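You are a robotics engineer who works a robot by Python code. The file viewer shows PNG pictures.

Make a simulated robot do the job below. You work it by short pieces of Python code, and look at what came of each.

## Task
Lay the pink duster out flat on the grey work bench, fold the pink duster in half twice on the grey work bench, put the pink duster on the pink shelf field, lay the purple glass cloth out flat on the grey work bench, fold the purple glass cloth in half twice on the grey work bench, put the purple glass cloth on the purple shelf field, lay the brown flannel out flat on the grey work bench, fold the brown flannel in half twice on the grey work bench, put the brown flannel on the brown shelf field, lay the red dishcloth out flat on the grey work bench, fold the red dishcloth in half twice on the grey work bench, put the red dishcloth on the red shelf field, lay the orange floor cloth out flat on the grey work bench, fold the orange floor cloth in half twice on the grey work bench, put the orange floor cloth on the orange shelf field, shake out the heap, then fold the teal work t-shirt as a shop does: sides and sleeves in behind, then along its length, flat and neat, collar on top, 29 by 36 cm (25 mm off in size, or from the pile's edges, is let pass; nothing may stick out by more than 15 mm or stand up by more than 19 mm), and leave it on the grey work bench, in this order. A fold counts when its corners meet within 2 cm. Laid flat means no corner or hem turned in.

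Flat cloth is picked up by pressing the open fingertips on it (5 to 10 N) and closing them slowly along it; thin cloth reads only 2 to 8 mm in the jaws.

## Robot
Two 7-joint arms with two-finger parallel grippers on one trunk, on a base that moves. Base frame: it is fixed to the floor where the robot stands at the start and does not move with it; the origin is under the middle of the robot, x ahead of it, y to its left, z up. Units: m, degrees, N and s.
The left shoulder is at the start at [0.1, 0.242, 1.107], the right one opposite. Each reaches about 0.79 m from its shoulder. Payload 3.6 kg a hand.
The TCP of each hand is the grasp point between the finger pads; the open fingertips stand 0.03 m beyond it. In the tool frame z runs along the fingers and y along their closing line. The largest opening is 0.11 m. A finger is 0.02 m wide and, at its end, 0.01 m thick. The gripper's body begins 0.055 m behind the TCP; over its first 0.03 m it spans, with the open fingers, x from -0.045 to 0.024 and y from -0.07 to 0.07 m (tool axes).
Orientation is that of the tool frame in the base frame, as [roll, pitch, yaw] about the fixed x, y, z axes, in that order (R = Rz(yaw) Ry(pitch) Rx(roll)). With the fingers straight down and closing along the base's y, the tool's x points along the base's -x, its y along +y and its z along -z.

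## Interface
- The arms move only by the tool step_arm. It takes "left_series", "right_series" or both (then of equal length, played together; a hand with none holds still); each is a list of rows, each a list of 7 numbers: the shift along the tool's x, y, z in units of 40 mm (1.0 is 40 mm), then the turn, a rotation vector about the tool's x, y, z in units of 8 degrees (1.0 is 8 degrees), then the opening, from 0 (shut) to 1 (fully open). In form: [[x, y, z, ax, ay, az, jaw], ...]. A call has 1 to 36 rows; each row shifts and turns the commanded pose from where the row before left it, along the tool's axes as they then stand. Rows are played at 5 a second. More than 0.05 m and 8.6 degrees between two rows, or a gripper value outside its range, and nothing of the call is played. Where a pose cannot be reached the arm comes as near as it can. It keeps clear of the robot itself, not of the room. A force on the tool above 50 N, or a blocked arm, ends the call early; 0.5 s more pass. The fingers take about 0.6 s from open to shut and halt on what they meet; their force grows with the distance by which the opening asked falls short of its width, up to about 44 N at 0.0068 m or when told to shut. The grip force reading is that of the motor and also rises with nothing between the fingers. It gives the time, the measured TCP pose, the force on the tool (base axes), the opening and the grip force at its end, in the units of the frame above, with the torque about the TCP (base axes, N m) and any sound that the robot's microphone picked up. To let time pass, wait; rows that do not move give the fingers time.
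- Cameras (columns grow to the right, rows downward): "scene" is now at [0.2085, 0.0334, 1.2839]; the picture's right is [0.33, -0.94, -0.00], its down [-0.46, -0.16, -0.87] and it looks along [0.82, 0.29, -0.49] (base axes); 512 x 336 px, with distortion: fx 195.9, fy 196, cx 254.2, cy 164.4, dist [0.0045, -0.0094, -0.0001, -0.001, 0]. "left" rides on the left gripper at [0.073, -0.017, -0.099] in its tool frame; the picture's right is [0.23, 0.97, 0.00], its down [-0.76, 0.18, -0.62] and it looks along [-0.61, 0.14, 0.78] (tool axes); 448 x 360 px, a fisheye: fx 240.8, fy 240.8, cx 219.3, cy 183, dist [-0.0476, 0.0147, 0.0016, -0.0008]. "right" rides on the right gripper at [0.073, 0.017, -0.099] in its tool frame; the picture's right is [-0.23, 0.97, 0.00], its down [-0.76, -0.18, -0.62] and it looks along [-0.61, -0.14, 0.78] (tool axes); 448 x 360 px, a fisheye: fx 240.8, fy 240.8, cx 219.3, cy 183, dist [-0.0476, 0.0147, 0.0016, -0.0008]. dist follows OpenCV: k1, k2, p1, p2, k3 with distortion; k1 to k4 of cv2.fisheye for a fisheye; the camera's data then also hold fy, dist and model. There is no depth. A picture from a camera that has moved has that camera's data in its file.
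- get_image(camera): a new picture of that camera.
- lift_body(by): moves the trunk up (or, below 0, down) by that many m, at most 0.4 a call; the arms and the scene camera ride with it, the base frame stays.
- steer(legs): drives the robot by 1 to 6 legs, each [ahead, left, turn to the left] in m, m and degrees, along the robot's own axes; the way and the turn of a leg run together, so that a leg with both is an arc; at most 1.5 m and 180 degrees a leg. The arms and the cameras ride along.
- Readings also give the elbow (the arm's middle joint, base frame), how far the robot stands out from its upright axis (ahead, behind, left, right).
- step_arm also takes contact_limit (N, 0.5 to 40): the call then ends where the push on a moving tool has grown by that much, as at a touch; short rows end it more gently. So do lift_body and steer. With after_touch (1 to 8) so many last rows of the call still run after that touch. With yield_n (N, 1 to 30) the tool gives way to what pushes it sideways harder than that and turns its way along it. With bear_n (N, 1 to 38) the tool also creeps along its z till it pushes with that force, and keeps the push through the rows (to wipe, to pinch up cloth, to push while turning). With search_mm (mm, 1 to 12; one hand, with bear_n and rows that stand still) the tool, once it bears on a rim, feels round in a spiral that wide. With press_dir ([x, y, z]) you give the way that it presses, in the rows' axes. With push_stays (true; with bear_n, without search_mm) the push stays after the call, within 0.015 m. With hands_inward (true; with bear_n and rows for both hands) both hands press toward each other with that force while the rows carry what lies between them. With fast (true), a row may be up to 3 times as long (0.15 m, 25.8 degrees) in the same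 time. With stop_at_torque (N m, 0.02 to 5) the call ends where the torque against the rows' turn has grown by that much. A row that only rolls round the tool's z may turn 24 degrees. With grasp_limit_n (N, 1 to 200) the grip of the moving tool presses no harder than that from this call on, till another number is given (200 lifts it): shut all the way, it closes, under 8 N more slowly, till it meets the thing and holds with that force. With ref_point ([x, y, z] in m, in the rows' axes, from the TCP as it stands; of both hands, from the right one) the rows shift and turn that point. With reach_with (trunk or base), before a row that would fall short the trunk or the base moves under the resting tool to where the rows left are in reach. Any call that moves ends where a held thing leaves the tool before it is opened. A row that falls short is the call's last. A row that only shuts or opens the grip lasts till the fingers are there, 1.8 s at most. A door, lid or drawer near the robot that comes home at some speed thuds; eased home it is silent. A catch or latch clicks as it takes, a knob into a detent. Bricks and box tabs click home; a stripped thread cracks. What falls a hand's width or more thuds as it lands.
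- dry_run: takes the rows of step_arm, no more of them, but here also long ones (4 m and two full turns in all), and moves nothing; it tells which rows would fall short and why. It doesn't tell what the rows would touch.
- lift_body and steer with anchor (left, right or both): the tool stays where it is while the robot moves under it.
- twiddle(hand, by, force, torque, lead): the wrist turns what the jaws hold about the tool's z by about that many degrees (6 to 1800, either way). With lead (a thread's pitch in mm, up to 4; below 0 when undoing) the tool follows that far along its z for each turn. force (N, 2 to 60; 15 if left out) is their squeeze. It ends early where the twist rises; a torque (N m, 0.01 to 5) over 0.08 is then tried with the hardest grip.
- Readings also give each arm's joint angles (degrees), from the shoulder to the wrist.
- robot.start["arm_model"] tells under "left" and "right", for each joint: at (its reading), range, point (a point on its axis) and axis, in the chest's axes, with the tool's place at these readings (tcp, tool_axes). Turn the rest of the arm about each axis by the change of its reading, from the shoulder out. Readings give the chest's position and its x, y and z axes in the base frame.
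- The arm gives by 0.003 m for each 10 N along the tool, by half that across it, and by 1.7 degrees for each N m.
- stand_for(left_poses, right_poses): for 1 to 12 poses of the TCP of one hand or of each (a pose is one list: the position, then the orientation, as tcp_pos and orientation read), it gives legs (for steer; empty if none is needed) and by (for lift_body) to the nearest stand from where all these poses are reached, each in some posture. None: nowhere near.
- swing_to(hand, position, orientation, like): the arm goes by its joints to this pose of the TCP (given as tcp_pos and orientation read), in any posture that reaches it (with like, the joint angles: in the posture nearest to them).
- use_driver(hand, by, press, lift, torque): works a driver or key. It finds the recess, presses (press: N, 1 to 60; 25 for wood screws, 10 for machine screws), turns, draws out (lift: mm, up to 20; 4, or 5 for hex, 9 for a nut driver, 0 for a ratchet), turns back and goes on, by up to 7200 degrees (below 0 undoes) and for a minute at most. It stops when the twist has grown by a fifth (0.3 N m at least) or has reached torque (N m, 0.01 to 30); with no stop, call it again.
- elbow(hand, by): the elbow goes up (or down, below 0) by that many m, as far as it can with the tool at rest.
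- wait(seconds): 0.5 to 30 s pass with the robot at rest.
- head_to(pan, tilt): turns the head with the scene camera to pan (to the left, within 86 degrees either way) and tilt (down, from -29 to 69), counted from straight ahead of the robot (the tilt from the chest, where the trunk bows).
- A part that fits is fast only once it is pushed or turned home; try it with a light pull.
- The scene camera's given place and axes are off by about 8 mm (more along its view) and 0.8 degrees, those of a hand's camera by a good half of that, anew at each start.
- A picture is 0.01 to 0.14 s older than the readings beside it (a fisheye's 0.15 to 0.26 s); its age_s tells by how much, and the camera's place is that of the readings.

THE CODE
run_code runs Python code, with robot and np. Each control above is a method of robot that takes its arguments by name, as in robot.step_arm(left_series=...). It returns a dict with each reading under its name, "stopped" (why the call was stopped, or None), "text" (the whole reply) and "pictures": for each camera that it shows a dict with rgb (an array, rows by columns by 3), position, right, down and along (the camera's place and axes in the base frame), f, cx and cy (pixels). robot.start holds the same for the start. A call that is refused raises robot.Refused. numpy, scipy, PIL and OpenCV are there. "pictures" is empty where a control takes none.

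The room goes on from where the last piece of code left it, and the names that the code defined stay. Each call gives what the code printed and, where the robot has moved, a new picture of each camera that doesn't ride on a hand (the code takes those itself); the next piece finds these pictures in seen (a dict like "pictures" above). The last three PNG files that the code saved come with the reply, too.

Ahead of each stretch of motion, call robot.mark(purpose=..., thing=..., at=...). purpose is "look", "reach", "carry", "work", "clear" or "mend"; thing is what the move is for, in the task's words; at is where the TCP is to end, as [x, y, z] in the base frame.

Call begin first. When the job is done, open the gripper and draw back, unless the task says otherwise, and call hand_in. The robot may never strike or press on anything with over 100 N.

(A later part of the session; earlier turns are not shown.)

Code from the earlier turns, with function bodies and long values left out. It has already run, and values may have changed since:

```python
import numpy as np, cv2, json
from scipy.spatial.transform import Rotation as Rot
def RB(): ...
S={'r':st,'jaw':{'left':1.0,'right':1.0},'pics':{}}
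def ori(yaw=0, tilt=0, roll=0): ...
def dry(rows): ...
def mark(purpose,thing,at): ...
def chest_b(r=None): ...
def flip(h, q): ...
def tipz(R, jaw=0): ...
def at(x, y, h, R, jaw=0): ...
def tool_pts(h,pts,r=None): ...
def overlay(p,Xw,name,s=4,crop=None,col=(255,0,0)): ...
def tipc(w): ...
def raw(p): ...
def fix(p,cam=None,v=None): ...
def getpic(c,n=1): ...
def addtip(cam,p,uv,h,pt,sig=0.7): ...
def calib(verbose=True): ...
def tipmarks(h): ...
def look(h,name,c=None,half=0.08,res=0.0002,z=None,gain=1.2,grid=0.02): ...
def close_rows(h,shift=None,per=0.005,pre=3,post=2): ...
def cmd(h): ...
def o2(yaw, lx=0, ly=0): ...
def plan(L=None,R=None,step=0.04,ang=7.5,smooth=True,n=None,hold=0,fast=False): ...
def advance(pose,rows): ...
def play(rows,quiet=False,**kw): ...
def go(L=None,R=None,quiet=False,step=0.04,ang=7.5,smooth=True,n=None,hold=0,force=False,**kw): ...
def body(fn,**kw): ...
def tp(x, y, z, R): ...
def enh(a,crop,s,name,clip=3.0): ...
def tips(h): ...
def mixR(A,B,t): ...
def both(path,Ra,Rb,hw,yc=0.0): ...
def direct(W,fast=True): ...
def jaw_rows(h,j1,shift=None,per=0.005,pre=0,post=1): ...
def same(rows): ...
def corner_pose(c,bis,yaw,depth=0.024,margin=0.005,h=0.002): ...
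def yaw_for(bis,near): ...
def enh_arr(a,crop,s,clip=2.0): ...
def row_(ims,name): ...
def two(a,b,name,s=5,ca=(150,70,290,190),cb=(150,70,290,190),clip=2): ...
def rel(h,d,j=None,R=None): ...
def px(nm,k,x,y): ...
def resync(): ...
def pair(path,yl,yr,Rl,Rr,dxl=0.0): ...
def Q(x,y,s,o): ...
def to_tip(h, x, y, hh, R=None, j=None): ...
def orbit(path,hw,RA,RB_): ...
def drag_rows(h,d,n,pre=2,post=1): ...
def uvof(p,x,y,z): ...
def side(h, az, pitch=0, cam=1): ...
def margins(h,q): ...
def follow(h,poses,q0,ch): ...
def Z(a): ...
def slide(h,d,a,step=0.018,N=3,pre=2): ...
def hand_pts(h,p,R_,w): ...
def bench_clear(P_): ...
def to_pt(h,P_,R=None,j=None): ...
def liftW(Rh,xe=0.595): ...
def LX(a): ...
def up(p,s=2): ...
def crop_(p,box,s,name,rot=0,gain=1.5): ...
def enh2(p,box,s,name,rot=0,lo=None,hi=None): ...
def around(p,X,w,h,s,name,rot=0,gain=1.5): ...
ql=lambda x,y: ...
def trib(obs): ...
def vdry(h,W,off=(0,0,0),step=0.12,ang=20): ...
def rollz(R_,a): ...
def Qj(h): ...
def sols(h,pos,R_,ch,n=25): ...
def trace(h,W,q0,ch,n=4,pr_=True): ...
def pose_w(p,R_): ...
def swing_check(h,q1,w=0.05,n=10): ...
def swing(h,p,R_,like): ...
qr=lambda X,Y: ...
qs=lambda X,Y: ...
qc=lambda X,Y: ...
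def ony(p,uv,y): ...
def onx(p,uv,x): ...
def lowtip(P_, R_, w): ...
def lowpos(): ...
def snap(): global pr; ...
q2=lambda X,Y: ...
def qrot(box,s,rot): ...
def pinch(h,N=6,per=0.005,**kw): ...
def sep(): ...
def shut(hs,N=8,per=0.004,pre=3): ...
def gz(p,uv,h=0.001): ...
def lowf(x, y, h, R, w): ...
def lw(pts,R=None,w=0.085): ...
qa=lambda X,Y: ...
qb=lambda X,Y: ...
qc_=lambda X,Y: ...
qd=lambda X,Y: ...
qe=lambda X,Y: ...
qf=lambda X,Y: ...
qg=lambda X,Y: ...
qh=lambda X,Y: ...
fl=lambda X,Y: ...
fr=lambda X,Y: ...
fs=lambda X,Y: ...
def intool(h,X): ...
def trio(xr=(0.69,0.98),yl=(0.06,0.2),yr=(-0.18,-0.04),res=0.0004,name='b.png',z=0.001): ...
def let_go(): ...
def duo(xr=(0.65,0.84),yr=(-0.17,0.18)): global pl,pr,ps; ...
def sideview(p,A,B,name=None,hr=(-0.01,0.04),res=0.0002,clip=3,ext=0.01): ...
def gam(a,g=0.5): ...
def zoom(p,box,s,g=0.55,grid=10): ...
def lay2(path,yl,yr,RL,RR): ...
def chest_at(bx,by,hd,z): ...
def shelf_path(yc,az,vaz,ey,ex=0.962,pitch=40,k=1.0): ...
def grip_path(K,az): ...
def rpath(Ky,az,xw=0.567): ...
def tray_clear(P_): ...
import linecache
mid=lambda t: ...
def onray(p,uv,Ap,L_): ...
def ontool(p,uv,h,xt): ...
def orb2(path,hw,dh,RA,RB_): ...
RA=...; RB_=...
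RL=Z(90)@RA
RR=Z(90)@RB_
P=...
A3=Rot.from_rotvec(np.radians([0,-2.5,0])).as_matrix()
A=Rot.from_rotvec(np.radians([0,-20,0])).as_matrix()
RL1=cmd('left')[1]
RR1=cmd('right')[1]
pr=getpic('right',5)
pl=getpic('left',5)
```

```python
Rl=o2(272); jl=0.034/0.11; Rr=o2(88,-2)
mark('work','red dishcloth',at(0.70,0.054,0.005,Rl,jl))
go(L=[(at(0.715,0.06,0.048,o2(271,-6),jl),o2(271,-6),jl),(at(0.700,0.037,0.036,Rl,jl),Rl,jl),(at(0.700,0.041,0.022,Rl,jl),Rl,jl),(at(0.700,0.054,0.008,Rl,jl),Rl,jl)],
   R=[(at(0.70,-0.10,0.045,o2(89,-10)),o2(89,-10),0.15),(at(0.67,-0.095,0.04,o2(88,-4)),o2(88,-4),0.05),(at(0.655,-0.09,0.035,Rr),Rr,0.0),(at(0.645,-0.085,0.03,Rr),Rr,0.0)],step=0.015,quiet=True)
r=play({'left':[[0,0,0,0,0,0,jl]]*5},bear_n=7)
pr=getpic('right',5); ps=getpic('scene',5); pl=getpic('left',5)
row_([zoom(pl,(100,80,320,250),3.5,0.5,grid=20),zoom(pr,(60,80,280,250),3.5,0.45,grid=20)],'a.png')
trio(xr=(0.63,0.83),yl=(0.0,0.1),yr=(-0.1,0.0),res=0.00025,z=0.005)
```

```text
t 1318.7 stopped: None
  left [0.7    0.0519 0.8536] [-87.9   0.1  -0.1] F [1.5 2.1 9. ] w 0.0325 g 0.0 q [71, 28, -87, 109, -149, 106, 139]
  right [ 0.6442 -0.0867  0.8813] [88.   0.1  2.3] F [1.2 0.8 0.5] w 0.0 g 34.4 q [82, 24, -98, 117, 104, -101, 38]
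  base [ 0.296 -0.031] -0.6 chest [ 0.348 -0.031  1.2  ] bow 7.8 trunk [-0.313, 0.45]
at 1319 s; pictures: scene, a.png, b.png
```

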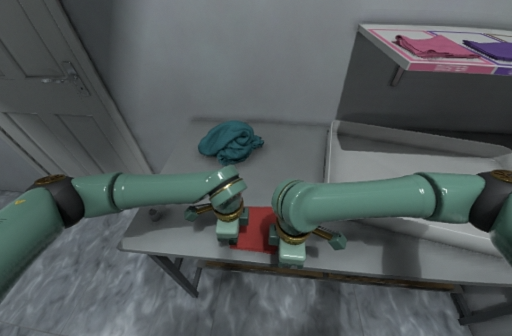

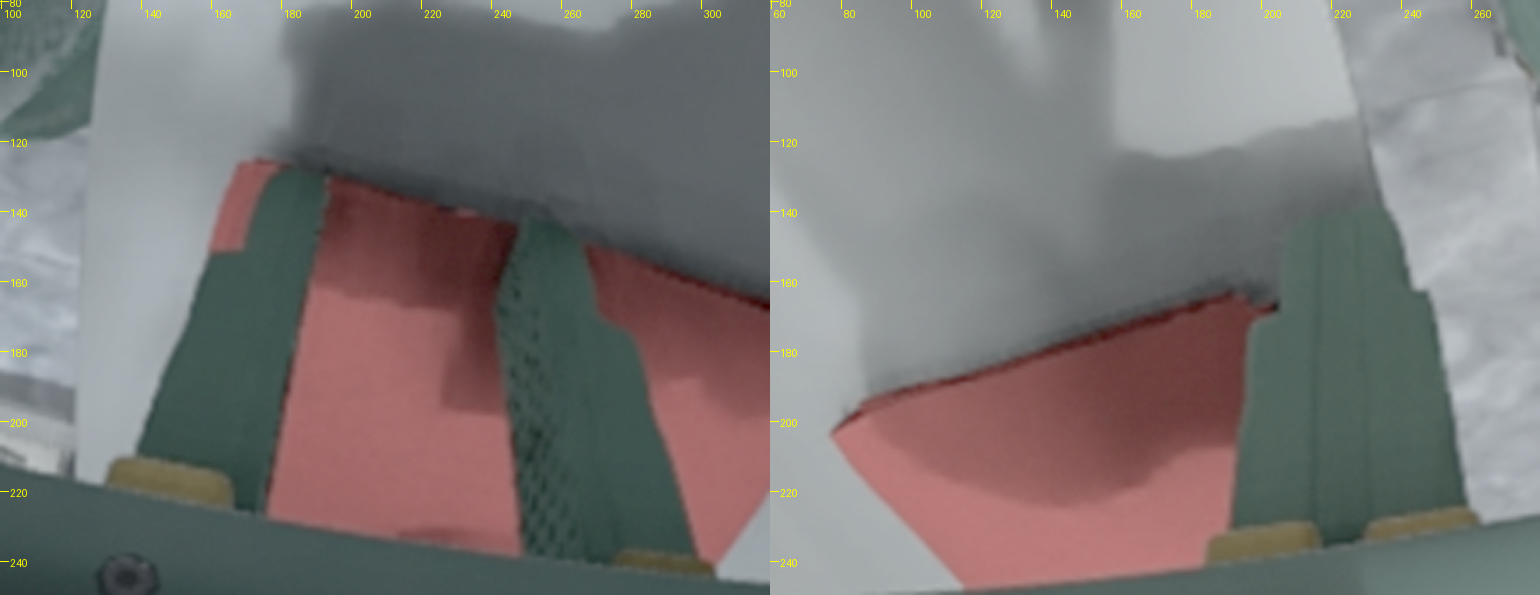

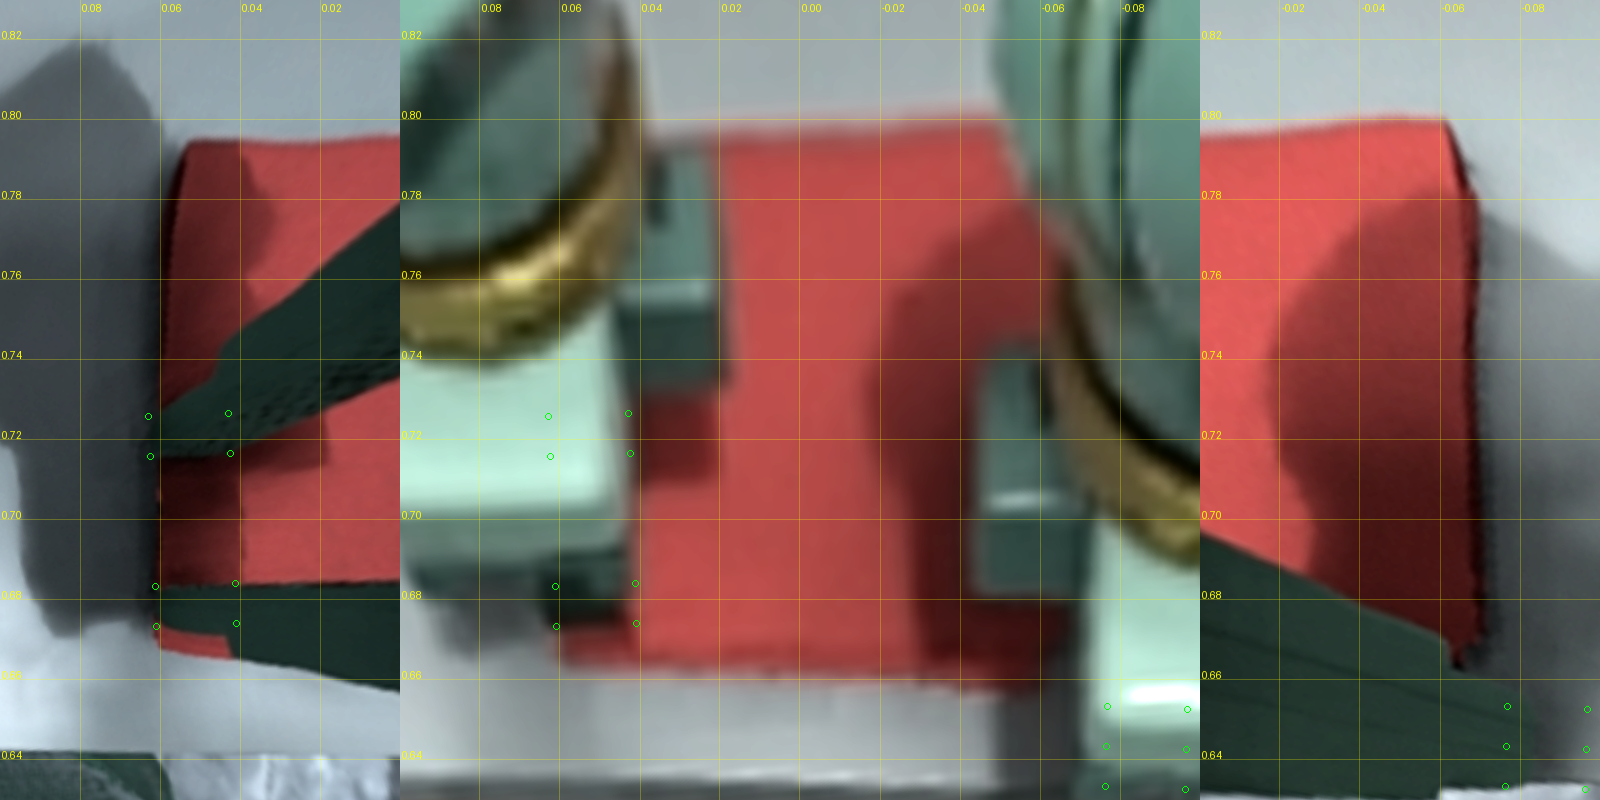

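```python
S['cmd'].pop('left',None)
Rl=o2(215,-3)
mark('reach','red dishcloth',at(0.735,-0.005,0.012,o2(210)))
go(L=[rel('left',(0,0,0.02)),(at(0.735,0.04,0.04,o2(240),0.45),o2(240),0.45),(at(0.76,0.02,0.035,Rl,0.45),Rl,0.45)],R=[(at(0.642,-0.088,0.028,ori(75,12)),ori(75,12),0.35),(at(0.638,-0.09,0.026,ori(62,22)),ori(62,22),0.6),(at(0.635,-0.092,0.024,ori(52,30)),ori(52,30),0.6)],step=0.02,hold=1)
pr=getpic('right',6); ps=getpic('scene',5); pl=getpic('left',5)
zoom(pr,(150,110,300,240),7,0.45,grid=10).save('a.png')
trio(xr=(0.63,0.83),yl=(-0.09,0.08),yr=(-0.1,0.0),res=0.0003,z=0.005)
```

```text
t 1321.4 stopped: None
  left [0.7628 0.023  0.8839] [-145.3    2.3   -2. ] F [-0.4 -0.5 -0.2] w 0.05 g 0.0 q [84, 19, -94, 91, -131, 100, 77]
  right [ 0.6248 -0.1049  0.8766] [51.9 29.8 -0. ] F [ 0.4 -0.7 -0.7] w 0.0659 g 0.0 q [60, 44, -90, 138, 56, -83, 68]
  base [ 0.296 -0.031] -0.6 chest [ 0.349 -0.031  1.2  ] bow 7.9 trunk [-0.313, 0.45]
at 1321 s; pictures: scene, a.png, b.png
```

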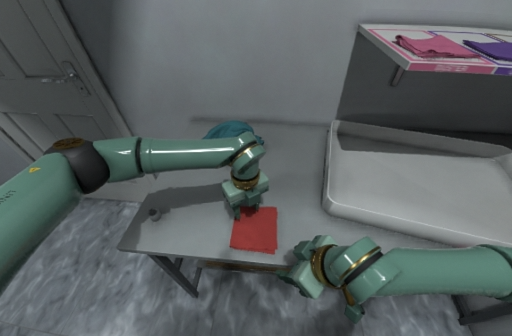

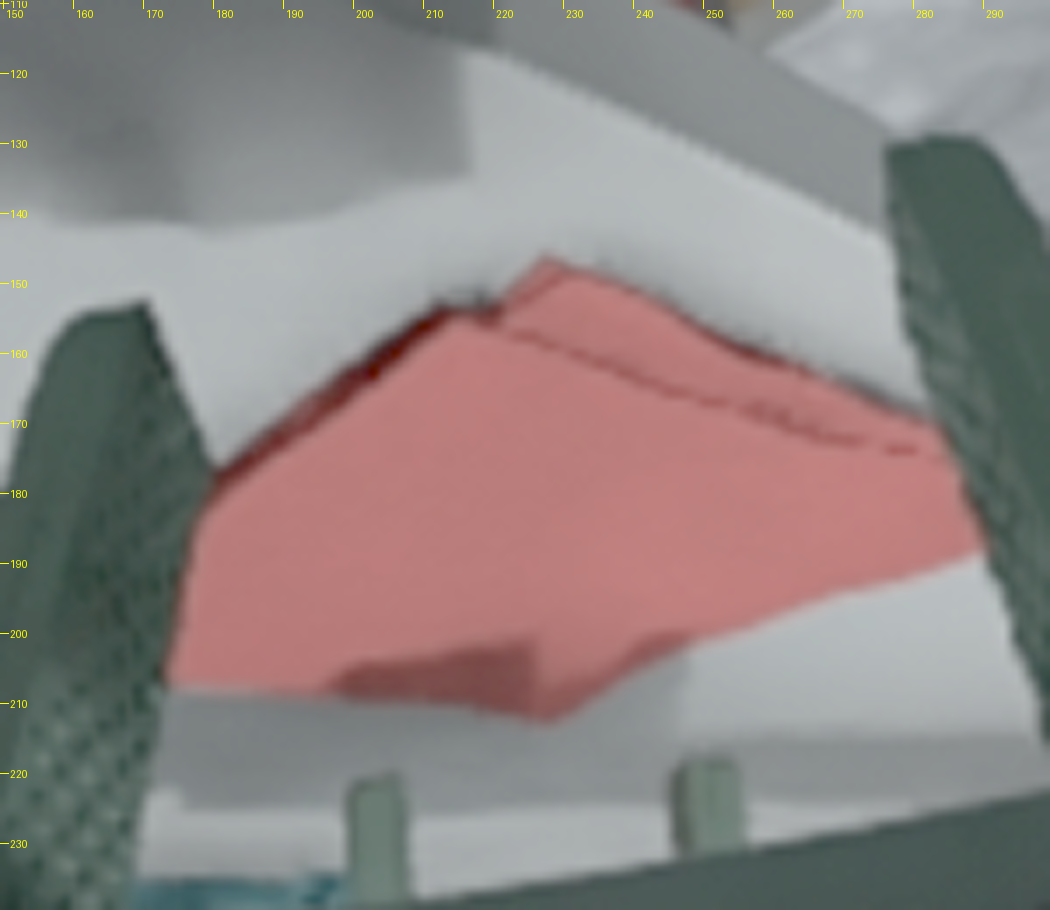

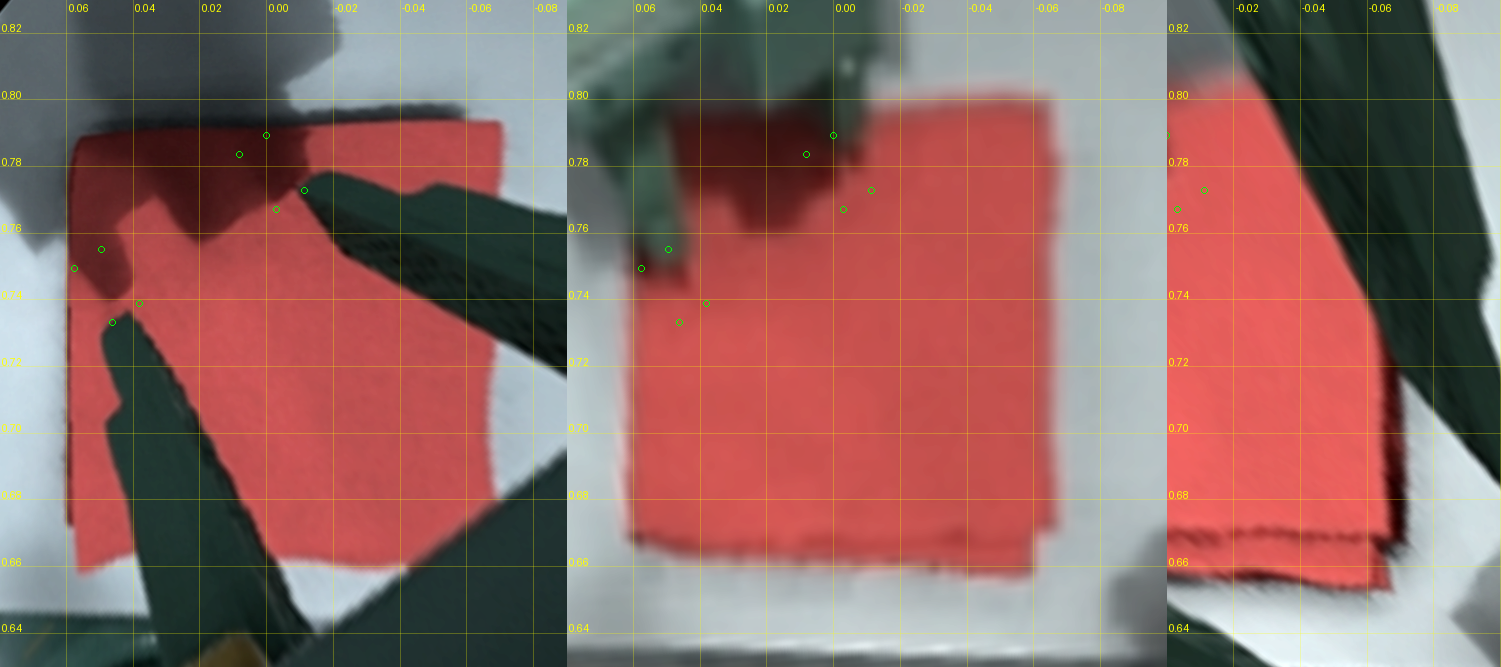

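```python
C={'O2':gz(pr,(212.5,152.3),0.001)[0],'I2':gz(pr,(227.5,146),0.003)[0],'I1':gz(pr,(231,148.5),0.005)[0],'O1':gz(pr,(214.5,154.8),0.007)[0]}
for k,v in C.items(): print(k,v.round(4))
import itertools
for a_,b_ in itertools.combinations(C,2): print(a_,b_,round(np.linalg.norm(C[a_]-C[b_])*1000,1))
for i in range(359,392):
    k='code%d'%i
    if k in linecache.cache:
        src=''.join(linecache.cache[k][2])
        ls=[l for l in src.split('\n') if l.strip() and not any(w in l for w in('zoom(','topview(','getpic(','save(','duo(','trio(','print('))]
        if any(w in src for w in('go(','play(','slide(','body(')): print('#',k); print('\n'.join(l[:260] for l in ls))
```

```text
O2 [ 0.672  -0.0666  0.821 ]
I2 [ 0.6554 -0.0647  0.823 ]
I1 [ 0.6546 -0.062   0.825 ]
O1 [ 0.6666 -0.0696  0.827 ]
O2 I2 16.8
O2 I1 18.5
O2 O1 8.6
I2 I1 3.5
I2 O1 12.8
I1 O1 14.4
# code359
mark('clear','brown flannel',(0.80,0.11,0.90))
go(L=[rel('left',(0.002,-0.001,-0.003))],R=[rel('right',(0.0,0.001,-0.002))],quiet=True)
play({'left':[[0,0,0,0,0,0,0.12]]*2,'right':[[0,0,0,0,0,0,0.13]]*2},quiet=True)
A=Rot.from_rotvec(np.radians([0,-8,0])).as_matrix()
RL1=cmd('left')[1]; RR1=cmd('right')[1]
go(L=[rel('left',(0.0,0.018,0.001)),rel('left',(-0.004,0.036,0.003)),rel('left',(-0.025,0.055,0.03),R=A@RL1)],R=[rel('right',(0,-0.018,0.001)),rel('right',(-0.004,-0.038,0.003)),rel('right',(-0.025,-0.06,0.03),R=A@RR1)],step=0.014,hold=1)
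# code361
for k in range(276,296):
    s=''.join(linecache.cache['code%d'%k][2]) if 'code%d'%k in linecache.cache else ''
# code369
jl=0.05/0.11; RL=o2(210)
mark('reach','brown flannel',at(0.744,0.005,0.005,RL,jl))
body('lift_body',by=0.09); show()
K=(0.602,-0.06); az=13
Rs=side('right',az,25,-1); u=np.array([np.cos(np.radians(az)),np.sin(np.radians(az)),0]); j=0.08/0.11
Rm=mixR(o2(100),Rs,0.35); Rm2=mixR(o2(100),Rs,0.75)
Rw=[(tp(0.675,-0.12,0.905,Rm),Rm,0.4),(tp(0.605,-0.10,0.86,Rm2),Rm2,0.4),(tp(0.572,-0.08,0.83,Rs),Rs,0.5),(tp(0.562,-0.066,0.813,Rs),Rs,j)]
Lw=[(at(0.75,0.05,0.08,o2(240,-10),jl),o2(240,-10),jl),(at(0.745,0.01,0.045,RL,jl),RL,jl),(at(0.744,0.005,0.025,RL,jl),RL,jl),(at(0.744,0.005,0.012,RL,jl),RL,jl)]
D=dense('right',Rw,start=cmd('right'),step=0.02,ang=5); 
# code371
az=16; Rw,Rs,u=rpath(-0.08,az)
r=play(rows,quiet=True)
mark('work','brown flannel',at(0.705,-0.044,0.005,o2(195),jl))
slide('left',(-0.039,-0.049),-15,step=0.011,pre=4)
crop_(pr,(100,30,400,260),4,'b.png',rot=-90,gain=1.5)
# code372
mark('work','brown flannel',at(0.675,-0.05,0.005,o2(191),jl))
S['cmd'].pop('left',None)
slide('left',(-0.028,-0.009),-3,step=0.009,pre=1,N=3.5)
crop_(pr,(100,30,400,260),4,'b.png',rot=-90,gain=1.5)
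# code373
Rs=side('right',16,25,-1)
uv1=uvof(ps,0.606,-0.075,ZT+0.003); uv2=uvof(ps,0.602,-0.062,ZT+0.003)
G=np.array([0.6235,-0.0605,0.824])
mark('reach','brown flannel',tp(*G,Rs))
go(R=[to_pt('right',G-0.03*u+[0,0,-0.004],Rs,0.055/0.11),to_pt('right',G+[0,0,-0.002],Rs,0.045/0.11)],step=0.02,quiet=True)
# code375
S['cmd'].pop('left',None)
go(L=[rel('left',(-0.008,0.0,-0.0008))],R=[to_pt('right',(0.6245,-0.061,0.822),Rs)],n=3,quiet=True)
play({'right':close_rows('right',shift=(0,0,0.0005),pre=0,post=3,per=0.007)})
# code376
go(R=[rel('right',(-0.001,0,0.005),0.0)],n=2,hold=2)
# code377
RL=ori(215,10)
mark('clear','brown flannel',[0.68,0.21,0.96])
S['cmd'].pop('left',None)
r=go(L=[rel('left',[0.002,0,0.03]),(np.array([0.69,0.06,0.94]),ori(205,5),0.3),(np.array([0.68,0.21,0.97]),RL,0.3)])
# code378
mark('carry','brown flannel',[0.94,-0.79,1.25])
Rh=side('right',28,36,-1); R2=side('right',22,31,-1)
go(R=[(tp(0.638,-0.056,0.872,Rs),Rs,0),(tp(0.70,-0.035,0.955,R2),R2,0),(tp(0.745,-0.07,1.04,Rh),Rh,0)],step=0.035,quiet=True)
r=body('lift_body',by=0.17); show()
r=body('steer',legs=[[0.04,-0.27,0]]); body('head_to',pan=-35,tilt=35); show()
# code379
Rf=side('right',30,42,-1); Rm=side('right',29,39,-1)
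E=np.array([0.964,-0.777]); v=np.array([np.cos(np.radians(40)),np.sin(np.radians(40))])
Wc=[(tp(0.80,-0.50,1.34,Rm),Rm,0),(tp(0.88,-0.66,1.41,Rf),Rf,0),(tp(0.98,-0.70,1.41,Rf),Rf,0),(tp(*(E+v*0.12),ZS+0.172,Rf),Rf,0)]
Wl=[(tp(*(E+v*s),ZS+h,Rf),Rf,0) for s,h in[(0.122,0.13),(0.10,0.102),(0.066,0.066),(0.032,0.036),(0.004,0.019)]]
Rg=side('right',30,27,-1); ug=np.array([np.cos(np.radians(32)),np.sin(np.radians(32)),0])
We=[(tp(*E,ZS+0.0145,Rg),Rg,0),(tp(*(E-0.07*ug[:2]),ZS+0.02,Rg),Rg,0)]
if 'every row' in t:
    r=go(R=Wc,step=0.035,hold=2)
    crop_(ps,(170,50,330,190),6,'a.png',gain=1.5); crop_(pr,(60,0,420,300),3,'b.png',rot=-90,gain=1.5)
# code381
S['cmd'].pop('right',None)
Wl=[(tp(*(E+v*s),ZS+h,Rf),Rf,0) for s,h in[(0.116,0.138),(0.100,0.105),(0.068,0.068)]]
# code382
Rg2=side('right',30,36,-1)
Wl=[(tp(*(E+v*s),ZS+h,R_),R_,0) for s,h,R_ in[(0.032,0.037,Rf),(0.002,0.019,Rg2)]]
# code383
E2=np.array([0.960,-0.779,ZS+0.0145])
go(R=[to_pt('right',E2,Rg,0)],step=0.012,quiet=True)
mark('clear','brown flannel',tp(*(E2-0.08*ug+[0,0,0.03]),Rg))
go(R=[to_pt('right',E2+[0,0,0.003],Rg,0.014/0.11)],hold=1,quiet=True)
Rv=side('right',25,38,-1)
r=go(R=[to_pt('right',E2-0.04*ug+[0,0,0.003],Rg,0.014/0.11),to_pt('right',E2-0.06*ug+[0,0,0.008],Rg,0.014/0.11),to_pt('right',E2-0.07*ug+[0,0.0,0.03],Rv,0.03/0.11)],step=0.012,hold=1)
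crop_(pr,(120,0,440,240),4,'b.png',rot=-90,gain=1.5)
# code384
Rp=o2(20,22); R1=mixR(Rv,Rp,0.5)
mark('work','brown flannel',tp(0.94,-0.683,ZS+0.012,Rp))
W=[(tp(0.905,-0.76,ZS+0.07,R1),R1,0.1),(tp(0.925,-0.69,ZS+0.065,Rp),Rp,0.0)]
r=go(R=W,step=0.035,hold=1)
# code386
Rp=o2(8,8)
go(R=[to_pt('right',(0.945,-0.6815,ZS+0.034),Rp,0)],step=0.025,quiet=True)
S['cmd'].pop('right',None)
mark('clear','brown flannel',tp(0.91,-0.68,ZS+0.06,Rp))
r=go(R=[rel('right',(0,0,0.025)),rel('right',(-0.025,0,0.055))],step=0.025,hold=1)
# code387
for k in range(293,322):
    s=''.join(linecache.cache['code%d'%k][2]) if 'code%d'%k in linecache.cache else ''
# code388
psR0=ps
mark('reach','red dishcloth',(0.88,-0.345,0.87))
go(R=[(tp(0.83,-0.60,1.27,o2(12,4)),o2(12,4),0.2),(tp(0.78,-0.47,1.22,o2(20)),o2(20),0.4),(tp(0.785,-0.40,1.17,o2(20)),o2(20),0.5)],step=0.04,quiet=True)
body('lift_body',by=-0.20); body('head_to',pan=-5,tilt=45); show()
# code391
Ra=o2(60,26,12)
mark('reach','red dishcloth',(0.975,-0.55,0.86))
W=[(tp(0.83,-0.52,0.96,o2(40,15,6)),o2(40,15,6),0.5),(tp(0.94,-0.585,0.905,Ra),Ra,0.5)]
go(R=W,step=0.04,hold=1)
at 1321 s; pictures: none, as the robot has not moved
```

```python
Rl=o2(184,-2); jl=0.05/0.11; Rr=o2(90,-2)
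mark('work','red dishcloth',at(0.657,-0.047,0.001,Rr))
go(L=[(at(0.785,-0.005,0.028,o2(198,-2),jl),o2(198,-2),jl),(at(0.800,-0.024,0.018,Rl,jl),Rl,jl),to_tip('left',0.800,-0.025,0.006,Rl,jl)],
   R=[(at(0.634,-0.075,0.025,ori(72,12)),ori(72,12),0.3),(at(0.639,-0.049,0.016,Rr),Rr,0.0),to_tip('right',0.640,-0.047,0.006,Rr,0.0)],step=0.02,quiet=True)
r=play({'left':[[0,0,0,0,0,0,jl]]*4},bear_n=2.5,push_stays=True)
pr=getpic('right',5); pl=getpic('left',5); ps=getpic('scene',3)
row_([zoom(pl,(120,90,340,250),3.5,0.5,grid=20),zoom(pr,(80,90,300,250),3.5,0.45,grid=20)],'a.png')
trio(xr=(0.62,0.83),yl=(-0.09,0.08),yr=(-0.1,0.0),res=0.0003,z=0.004); print(tips('left'),tips('right'))
```

```text
t 1324.8 stopped: None
  left [ 0.7999 -0.0264  0.8527] [-175.9    1.8   -0.2] F [0.3 0.7 2.2] w 0.05 g 0.0 q [84, 7, -99, 72, -126, 92, 44]
  right [ 0.6415 -0.0481  0.856 ] [90.1  0.3  2.2] F [ 0.  -0.6 -0.5] w 0.0001 g 33.5 q [78, 16, -98, 110, 100, -101, 37]
  base [ 0.296 -0.031] -0.6 chest [ 0.349 -0.031  1.2  ] bow 7.9 trunk [-0.313, 0.45]
[ 0.7989622  -0.02640588  0.82271499] [ 0.64032181 -0.04797379  0.82602252]
at 1325 s; pictures: scene, a.png, b.png
```

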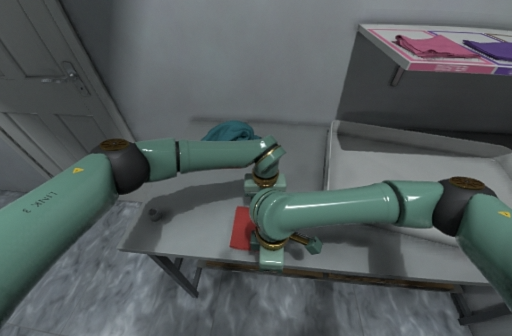

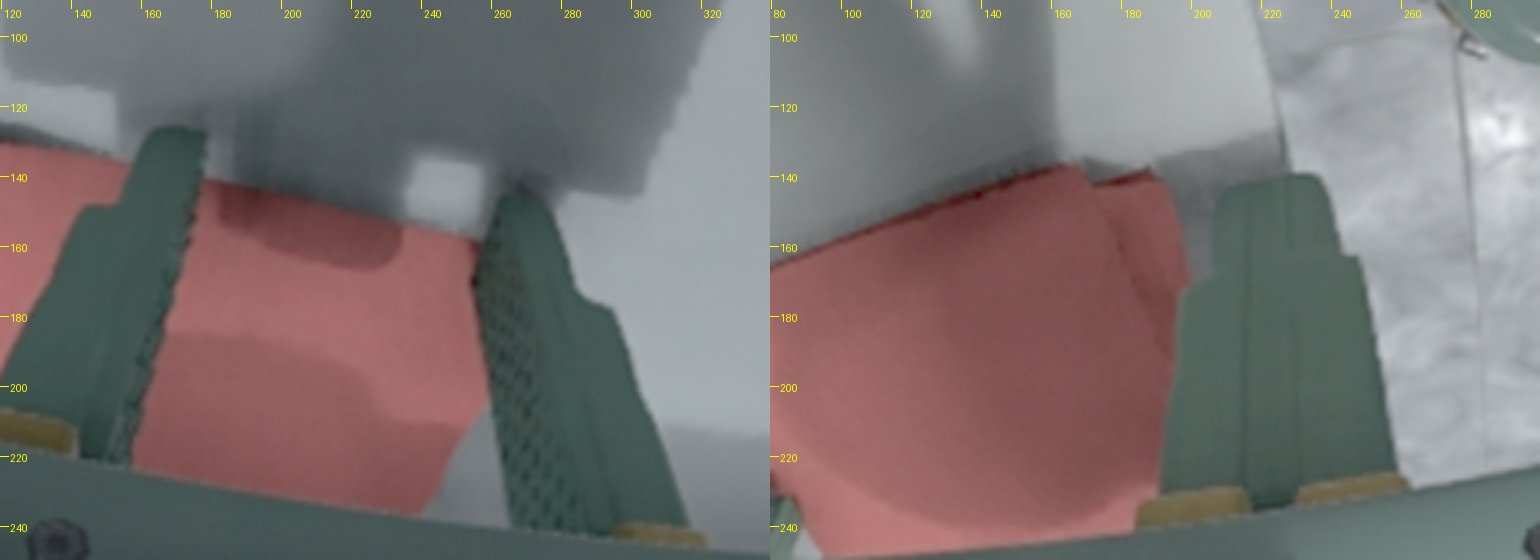

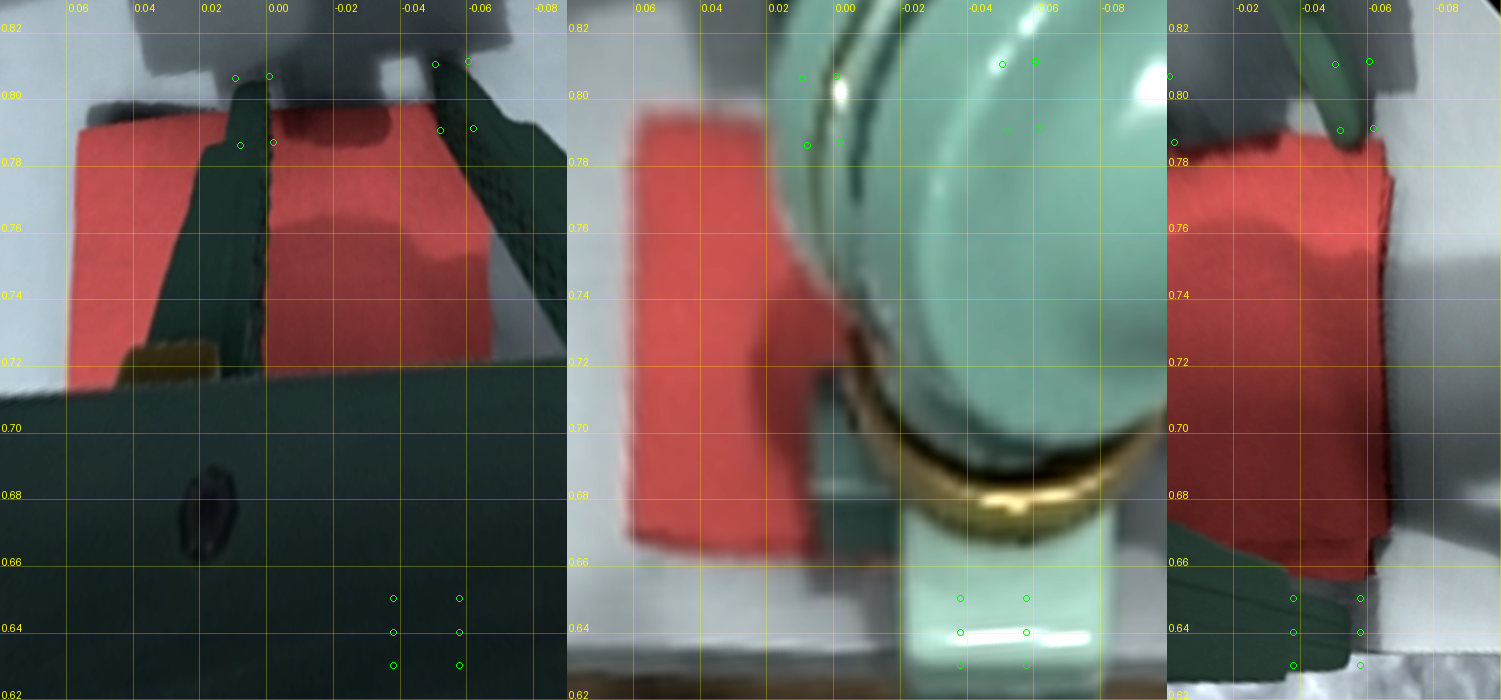

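```python
go(R=[to_tip('right',0.642,-0.049,0.0012,Rr,0.0),to_tip('right',0.6575,-0.052,0.0012,Rr,0.0)],step=0.004,hold=1)
pr=getpic('right',5); pl=getpic('left',5); ps=getpic('scene',3)
row_([zoom(pl,(120,90,340,250),3.5,0.5,grid=20),zoom(pr,(80,90,300,250),3.5,0.45,grid=20)],'a.png')
trio(xr=(0.62,0.83),yl=(-0.09,0.08),yr=(-0.1,0.0),res=0.0003,z=0.004); print(tips('left'),tips('right'))
```

```text
t 1326.2 stopped: None
  left [ 0.7999 -0.0264  0.8527] [-1.759e+02  1.900e+00 -1.000e-01] F [1.1 0.8 2. ] w 0.05 g 0.2 q [84, 7, -99, 72, -126, 92, 44]
  right [ 0.6584 -0.051   0.8514] [90.1  0.3  2.2] F [ 0.3  0.3 -0.4] w 0.0001 g 33.0 q [77, 17, -98, 107, 100, -100, 33]
  base [ 0.296 -0.031] -0.6 chest [ 0.349 -0.031  1.2  ] bow 7.9 trunk [-0.313, 0.45]
[ 0.79891374 -0.02646184  0.82271654] [ 0.65729603 -0.05086442  0.82142252]
at 1326 s; pictures: scene, a.png, b.png
```

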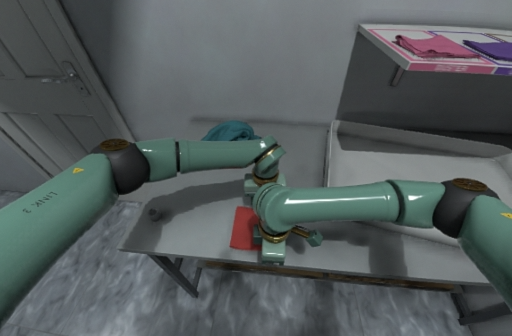

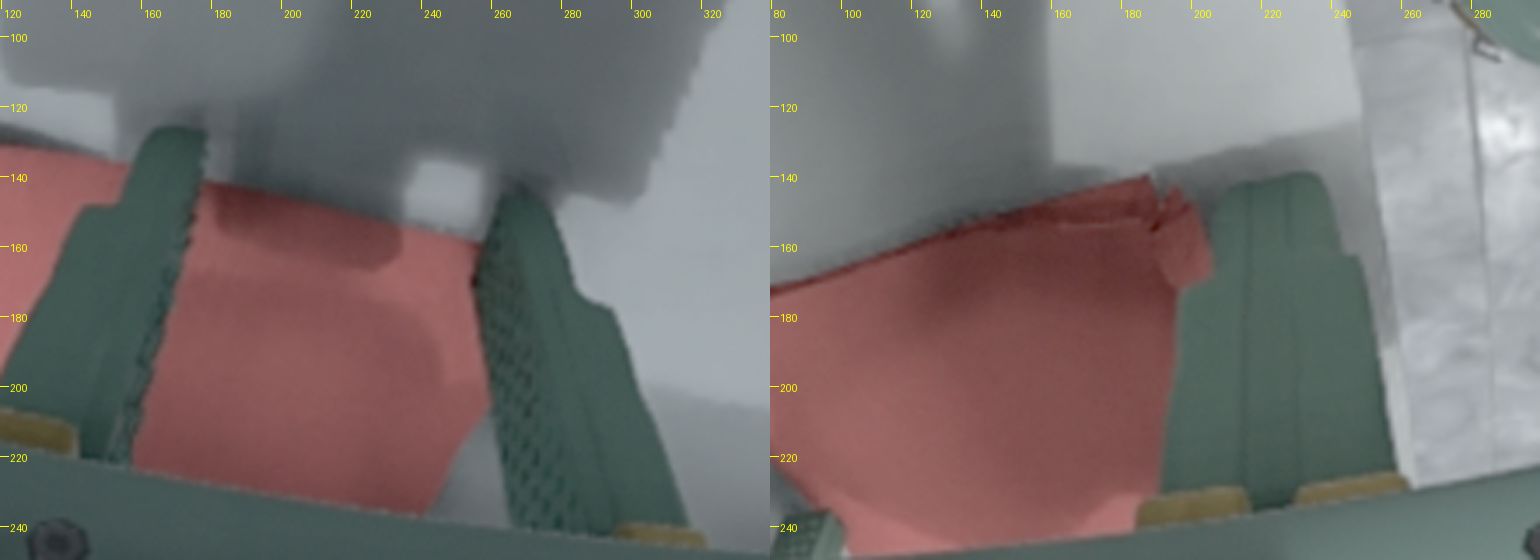

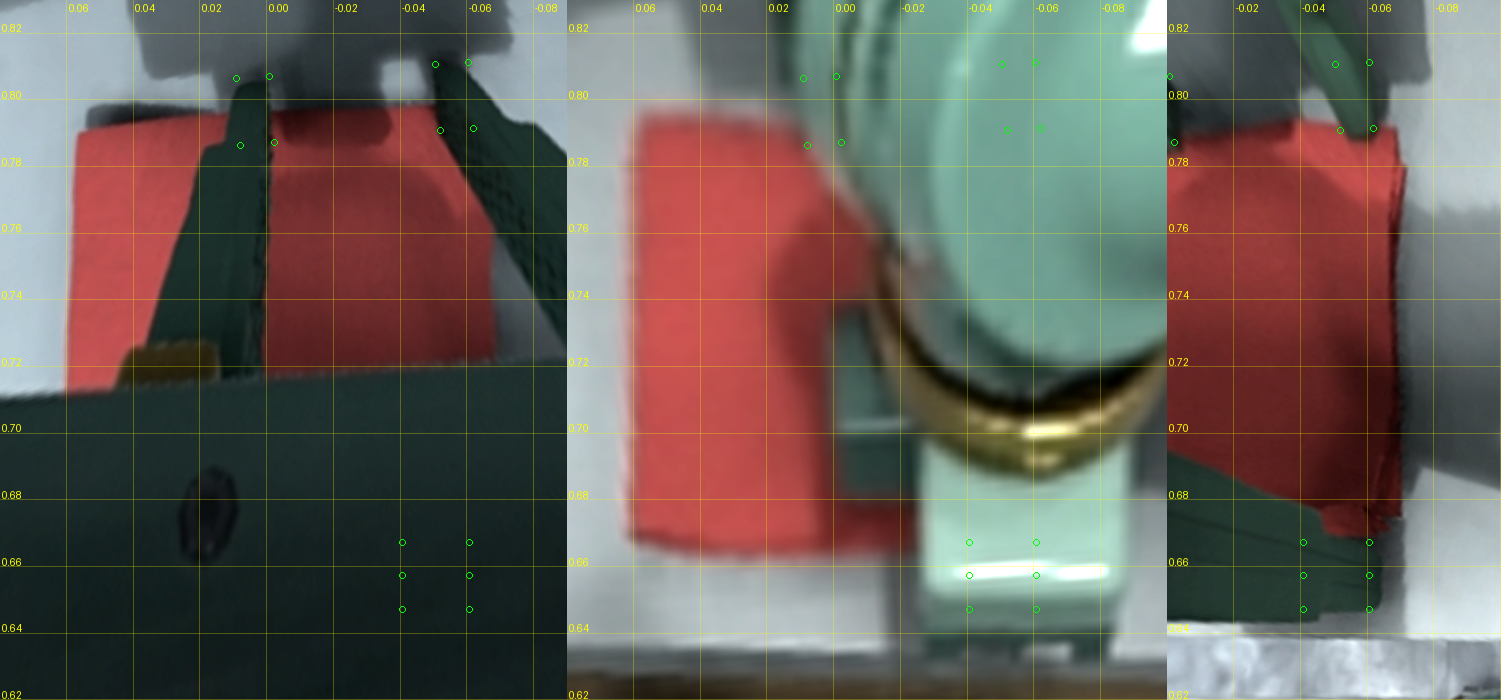

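```python
S['cmd'].pop('left',None)
go(L=[rel('left',(0.001,0,0.005)),rel('left',(0.010,0,0.005)),rel('left',(0.0105,0,-0.001))],step=0.005,hold=2)
pr=getpic('right',5); pl=getpic('left',5); ps=getpic('scene',3)
row_([zoom(pl,(120,90,340,250),3.5,0.5,grid=20),zoom(pr,(80,90,300,250),3.5,0.45,grid=20)],'a.png')
trio(xr=(0.62,0.83),yl=(-0.09,0.08),yr=(-0.1,0.0),res=0.0003,z=0.004); print(tips('left'),tips('right'))
```

```text
t 1327.7 stopped: None
  left [ 0.8109 -0.0258  0.8518] [-175.9    1.9   -0.2] F [ 0.2  0.4 -0.4] w 0.05 g 0.0 q [84, 6, -98, 68, -125, 92, 41]
  right [ 0.6584 -0.0511  0.8514] [90.1  0.3  2.2] F [-0.8 -1.1  0.1] w 0.0001 g 34.0 q [77, 17, -98, 107, 100, -100, 33]
  base [ 0.296 -0.031] -0.6 chest [ 0.349 -0.031  1.2  ] bow 7.9 trunk [-0.313, 0.45]
[ 0.80985186 -0.02574207  0.82181668] [ 0.65723122 -0.05094058  0.82142252]
at 1328 s; pictures: scene, a.png, b.png
```

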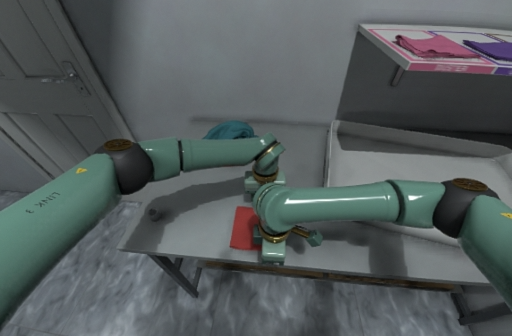

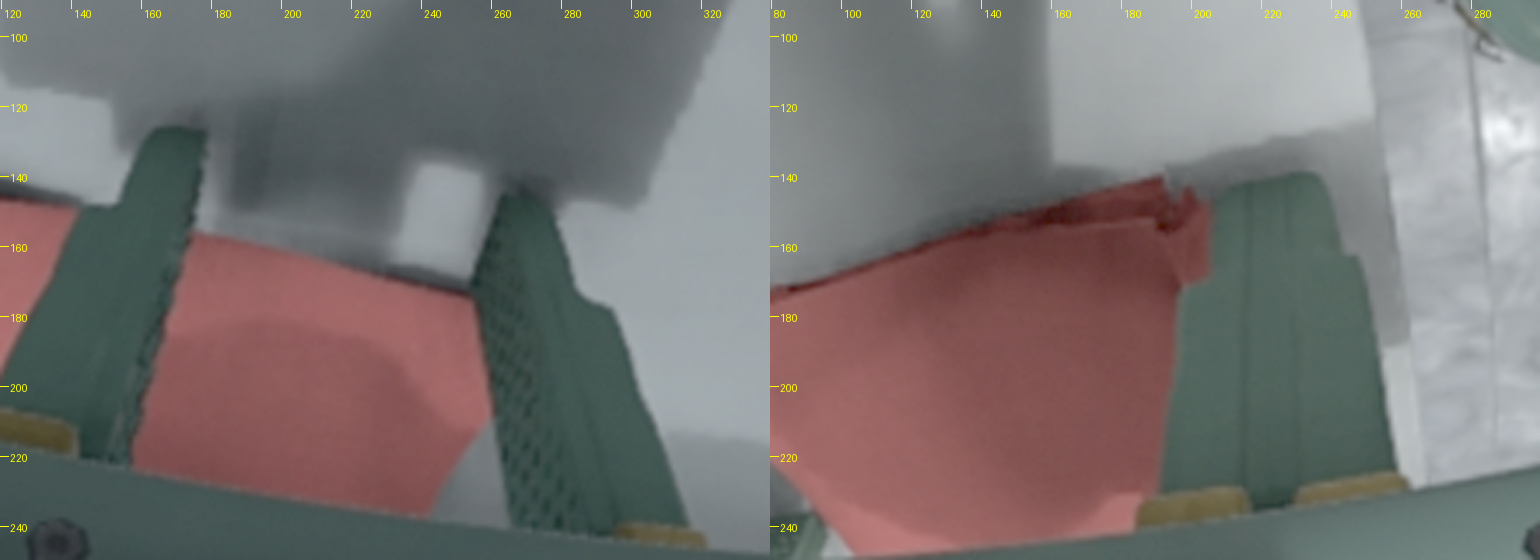

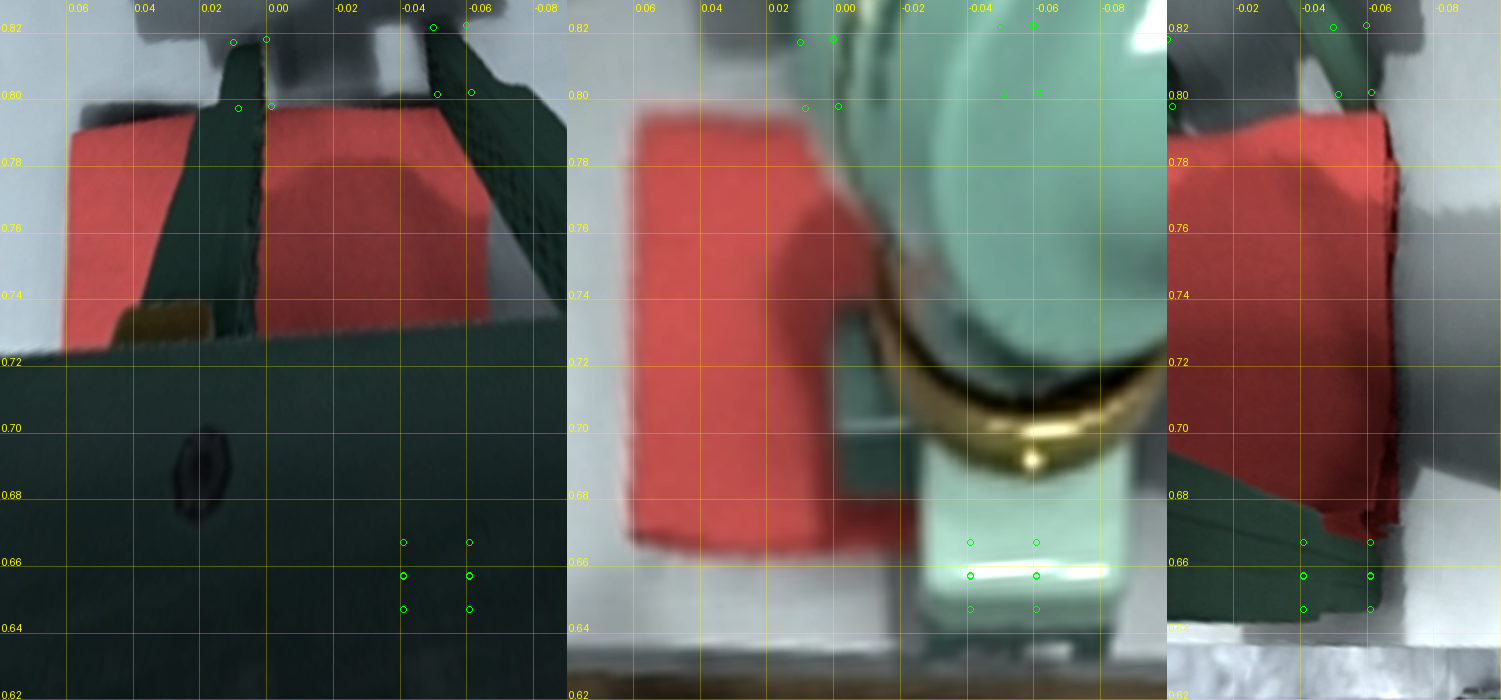

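```python
Rw_=o2(90,14); jw=0.016/0.11
go(R=[to_tip('right',0.652,-0.051,0.008,o2(90,4),0.03),to_tip('right',0.657,-0.050,0.015,Rw_,jw),to_tip('right',0.659,-0.050,0.0008,Rw_,jw)],step=0.007,ang=5,quiet=True)
print(tips('right'),tipmarks('right')[[0,1,4,5]].round(4))
pr0=getpic('right',3)
go(R=[to_tip('right',0.675,-0.052,0.0008,Rw_,jw)],step=0.003,hold=1)
pr=getpic('right',5); pl=getpic('left',5); ps=getpic('scene',3)
row_([zoom(pr0,(120,110,270,210),5,0.45,grid=20),zoom(pr,(120,110,270,210),5,0.45,grid=20)],'a.png')
trio(xr=(0.62,0.83),yl=(-0.09,0.08),yr=(-0.1,0.0),res=0.0003,z=0.004); print(tips('left'),tips('right'))
```

```text
[ 0.6590087  -0.05006693  0.82465393] [[ 0.651  -0.0601  0.8228]
 [ 0.6413 -0.0601  0.8204]
 [ 0.667  -0.0601  0.8267]
 [ 0.6767 -0.06    0.829 ]]
t 1330.9 stopped: None
  left [ 0.8109 -0.0256  0.8518] [-175.9    1.9   -0.2] F [ 0.  -0.3  0.4] w 0.05 g 0.1 q [84, 6, -98, 68, -125, 92, 41]
  right [ 0.6674 -0.0529  0.8551] [ 90.   -0.3 -13.7] F [-0.2  0.4 -0.2] w 0.0165 g 0.0 q [79, 16, -103, 115, 84, -103, 46]
  base [ 0.296 -0.031] -0.6 chest [ 0.349 -0.031  1.2  ] bow 7.9 trunk [-0.313, 0.45]
[ 0.80990533 -0.02552496  0.82181668] [ 0.67449711 -0.05300618  0.82595393]
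at 1331 s; pictures: scene, a.png, b.png
```

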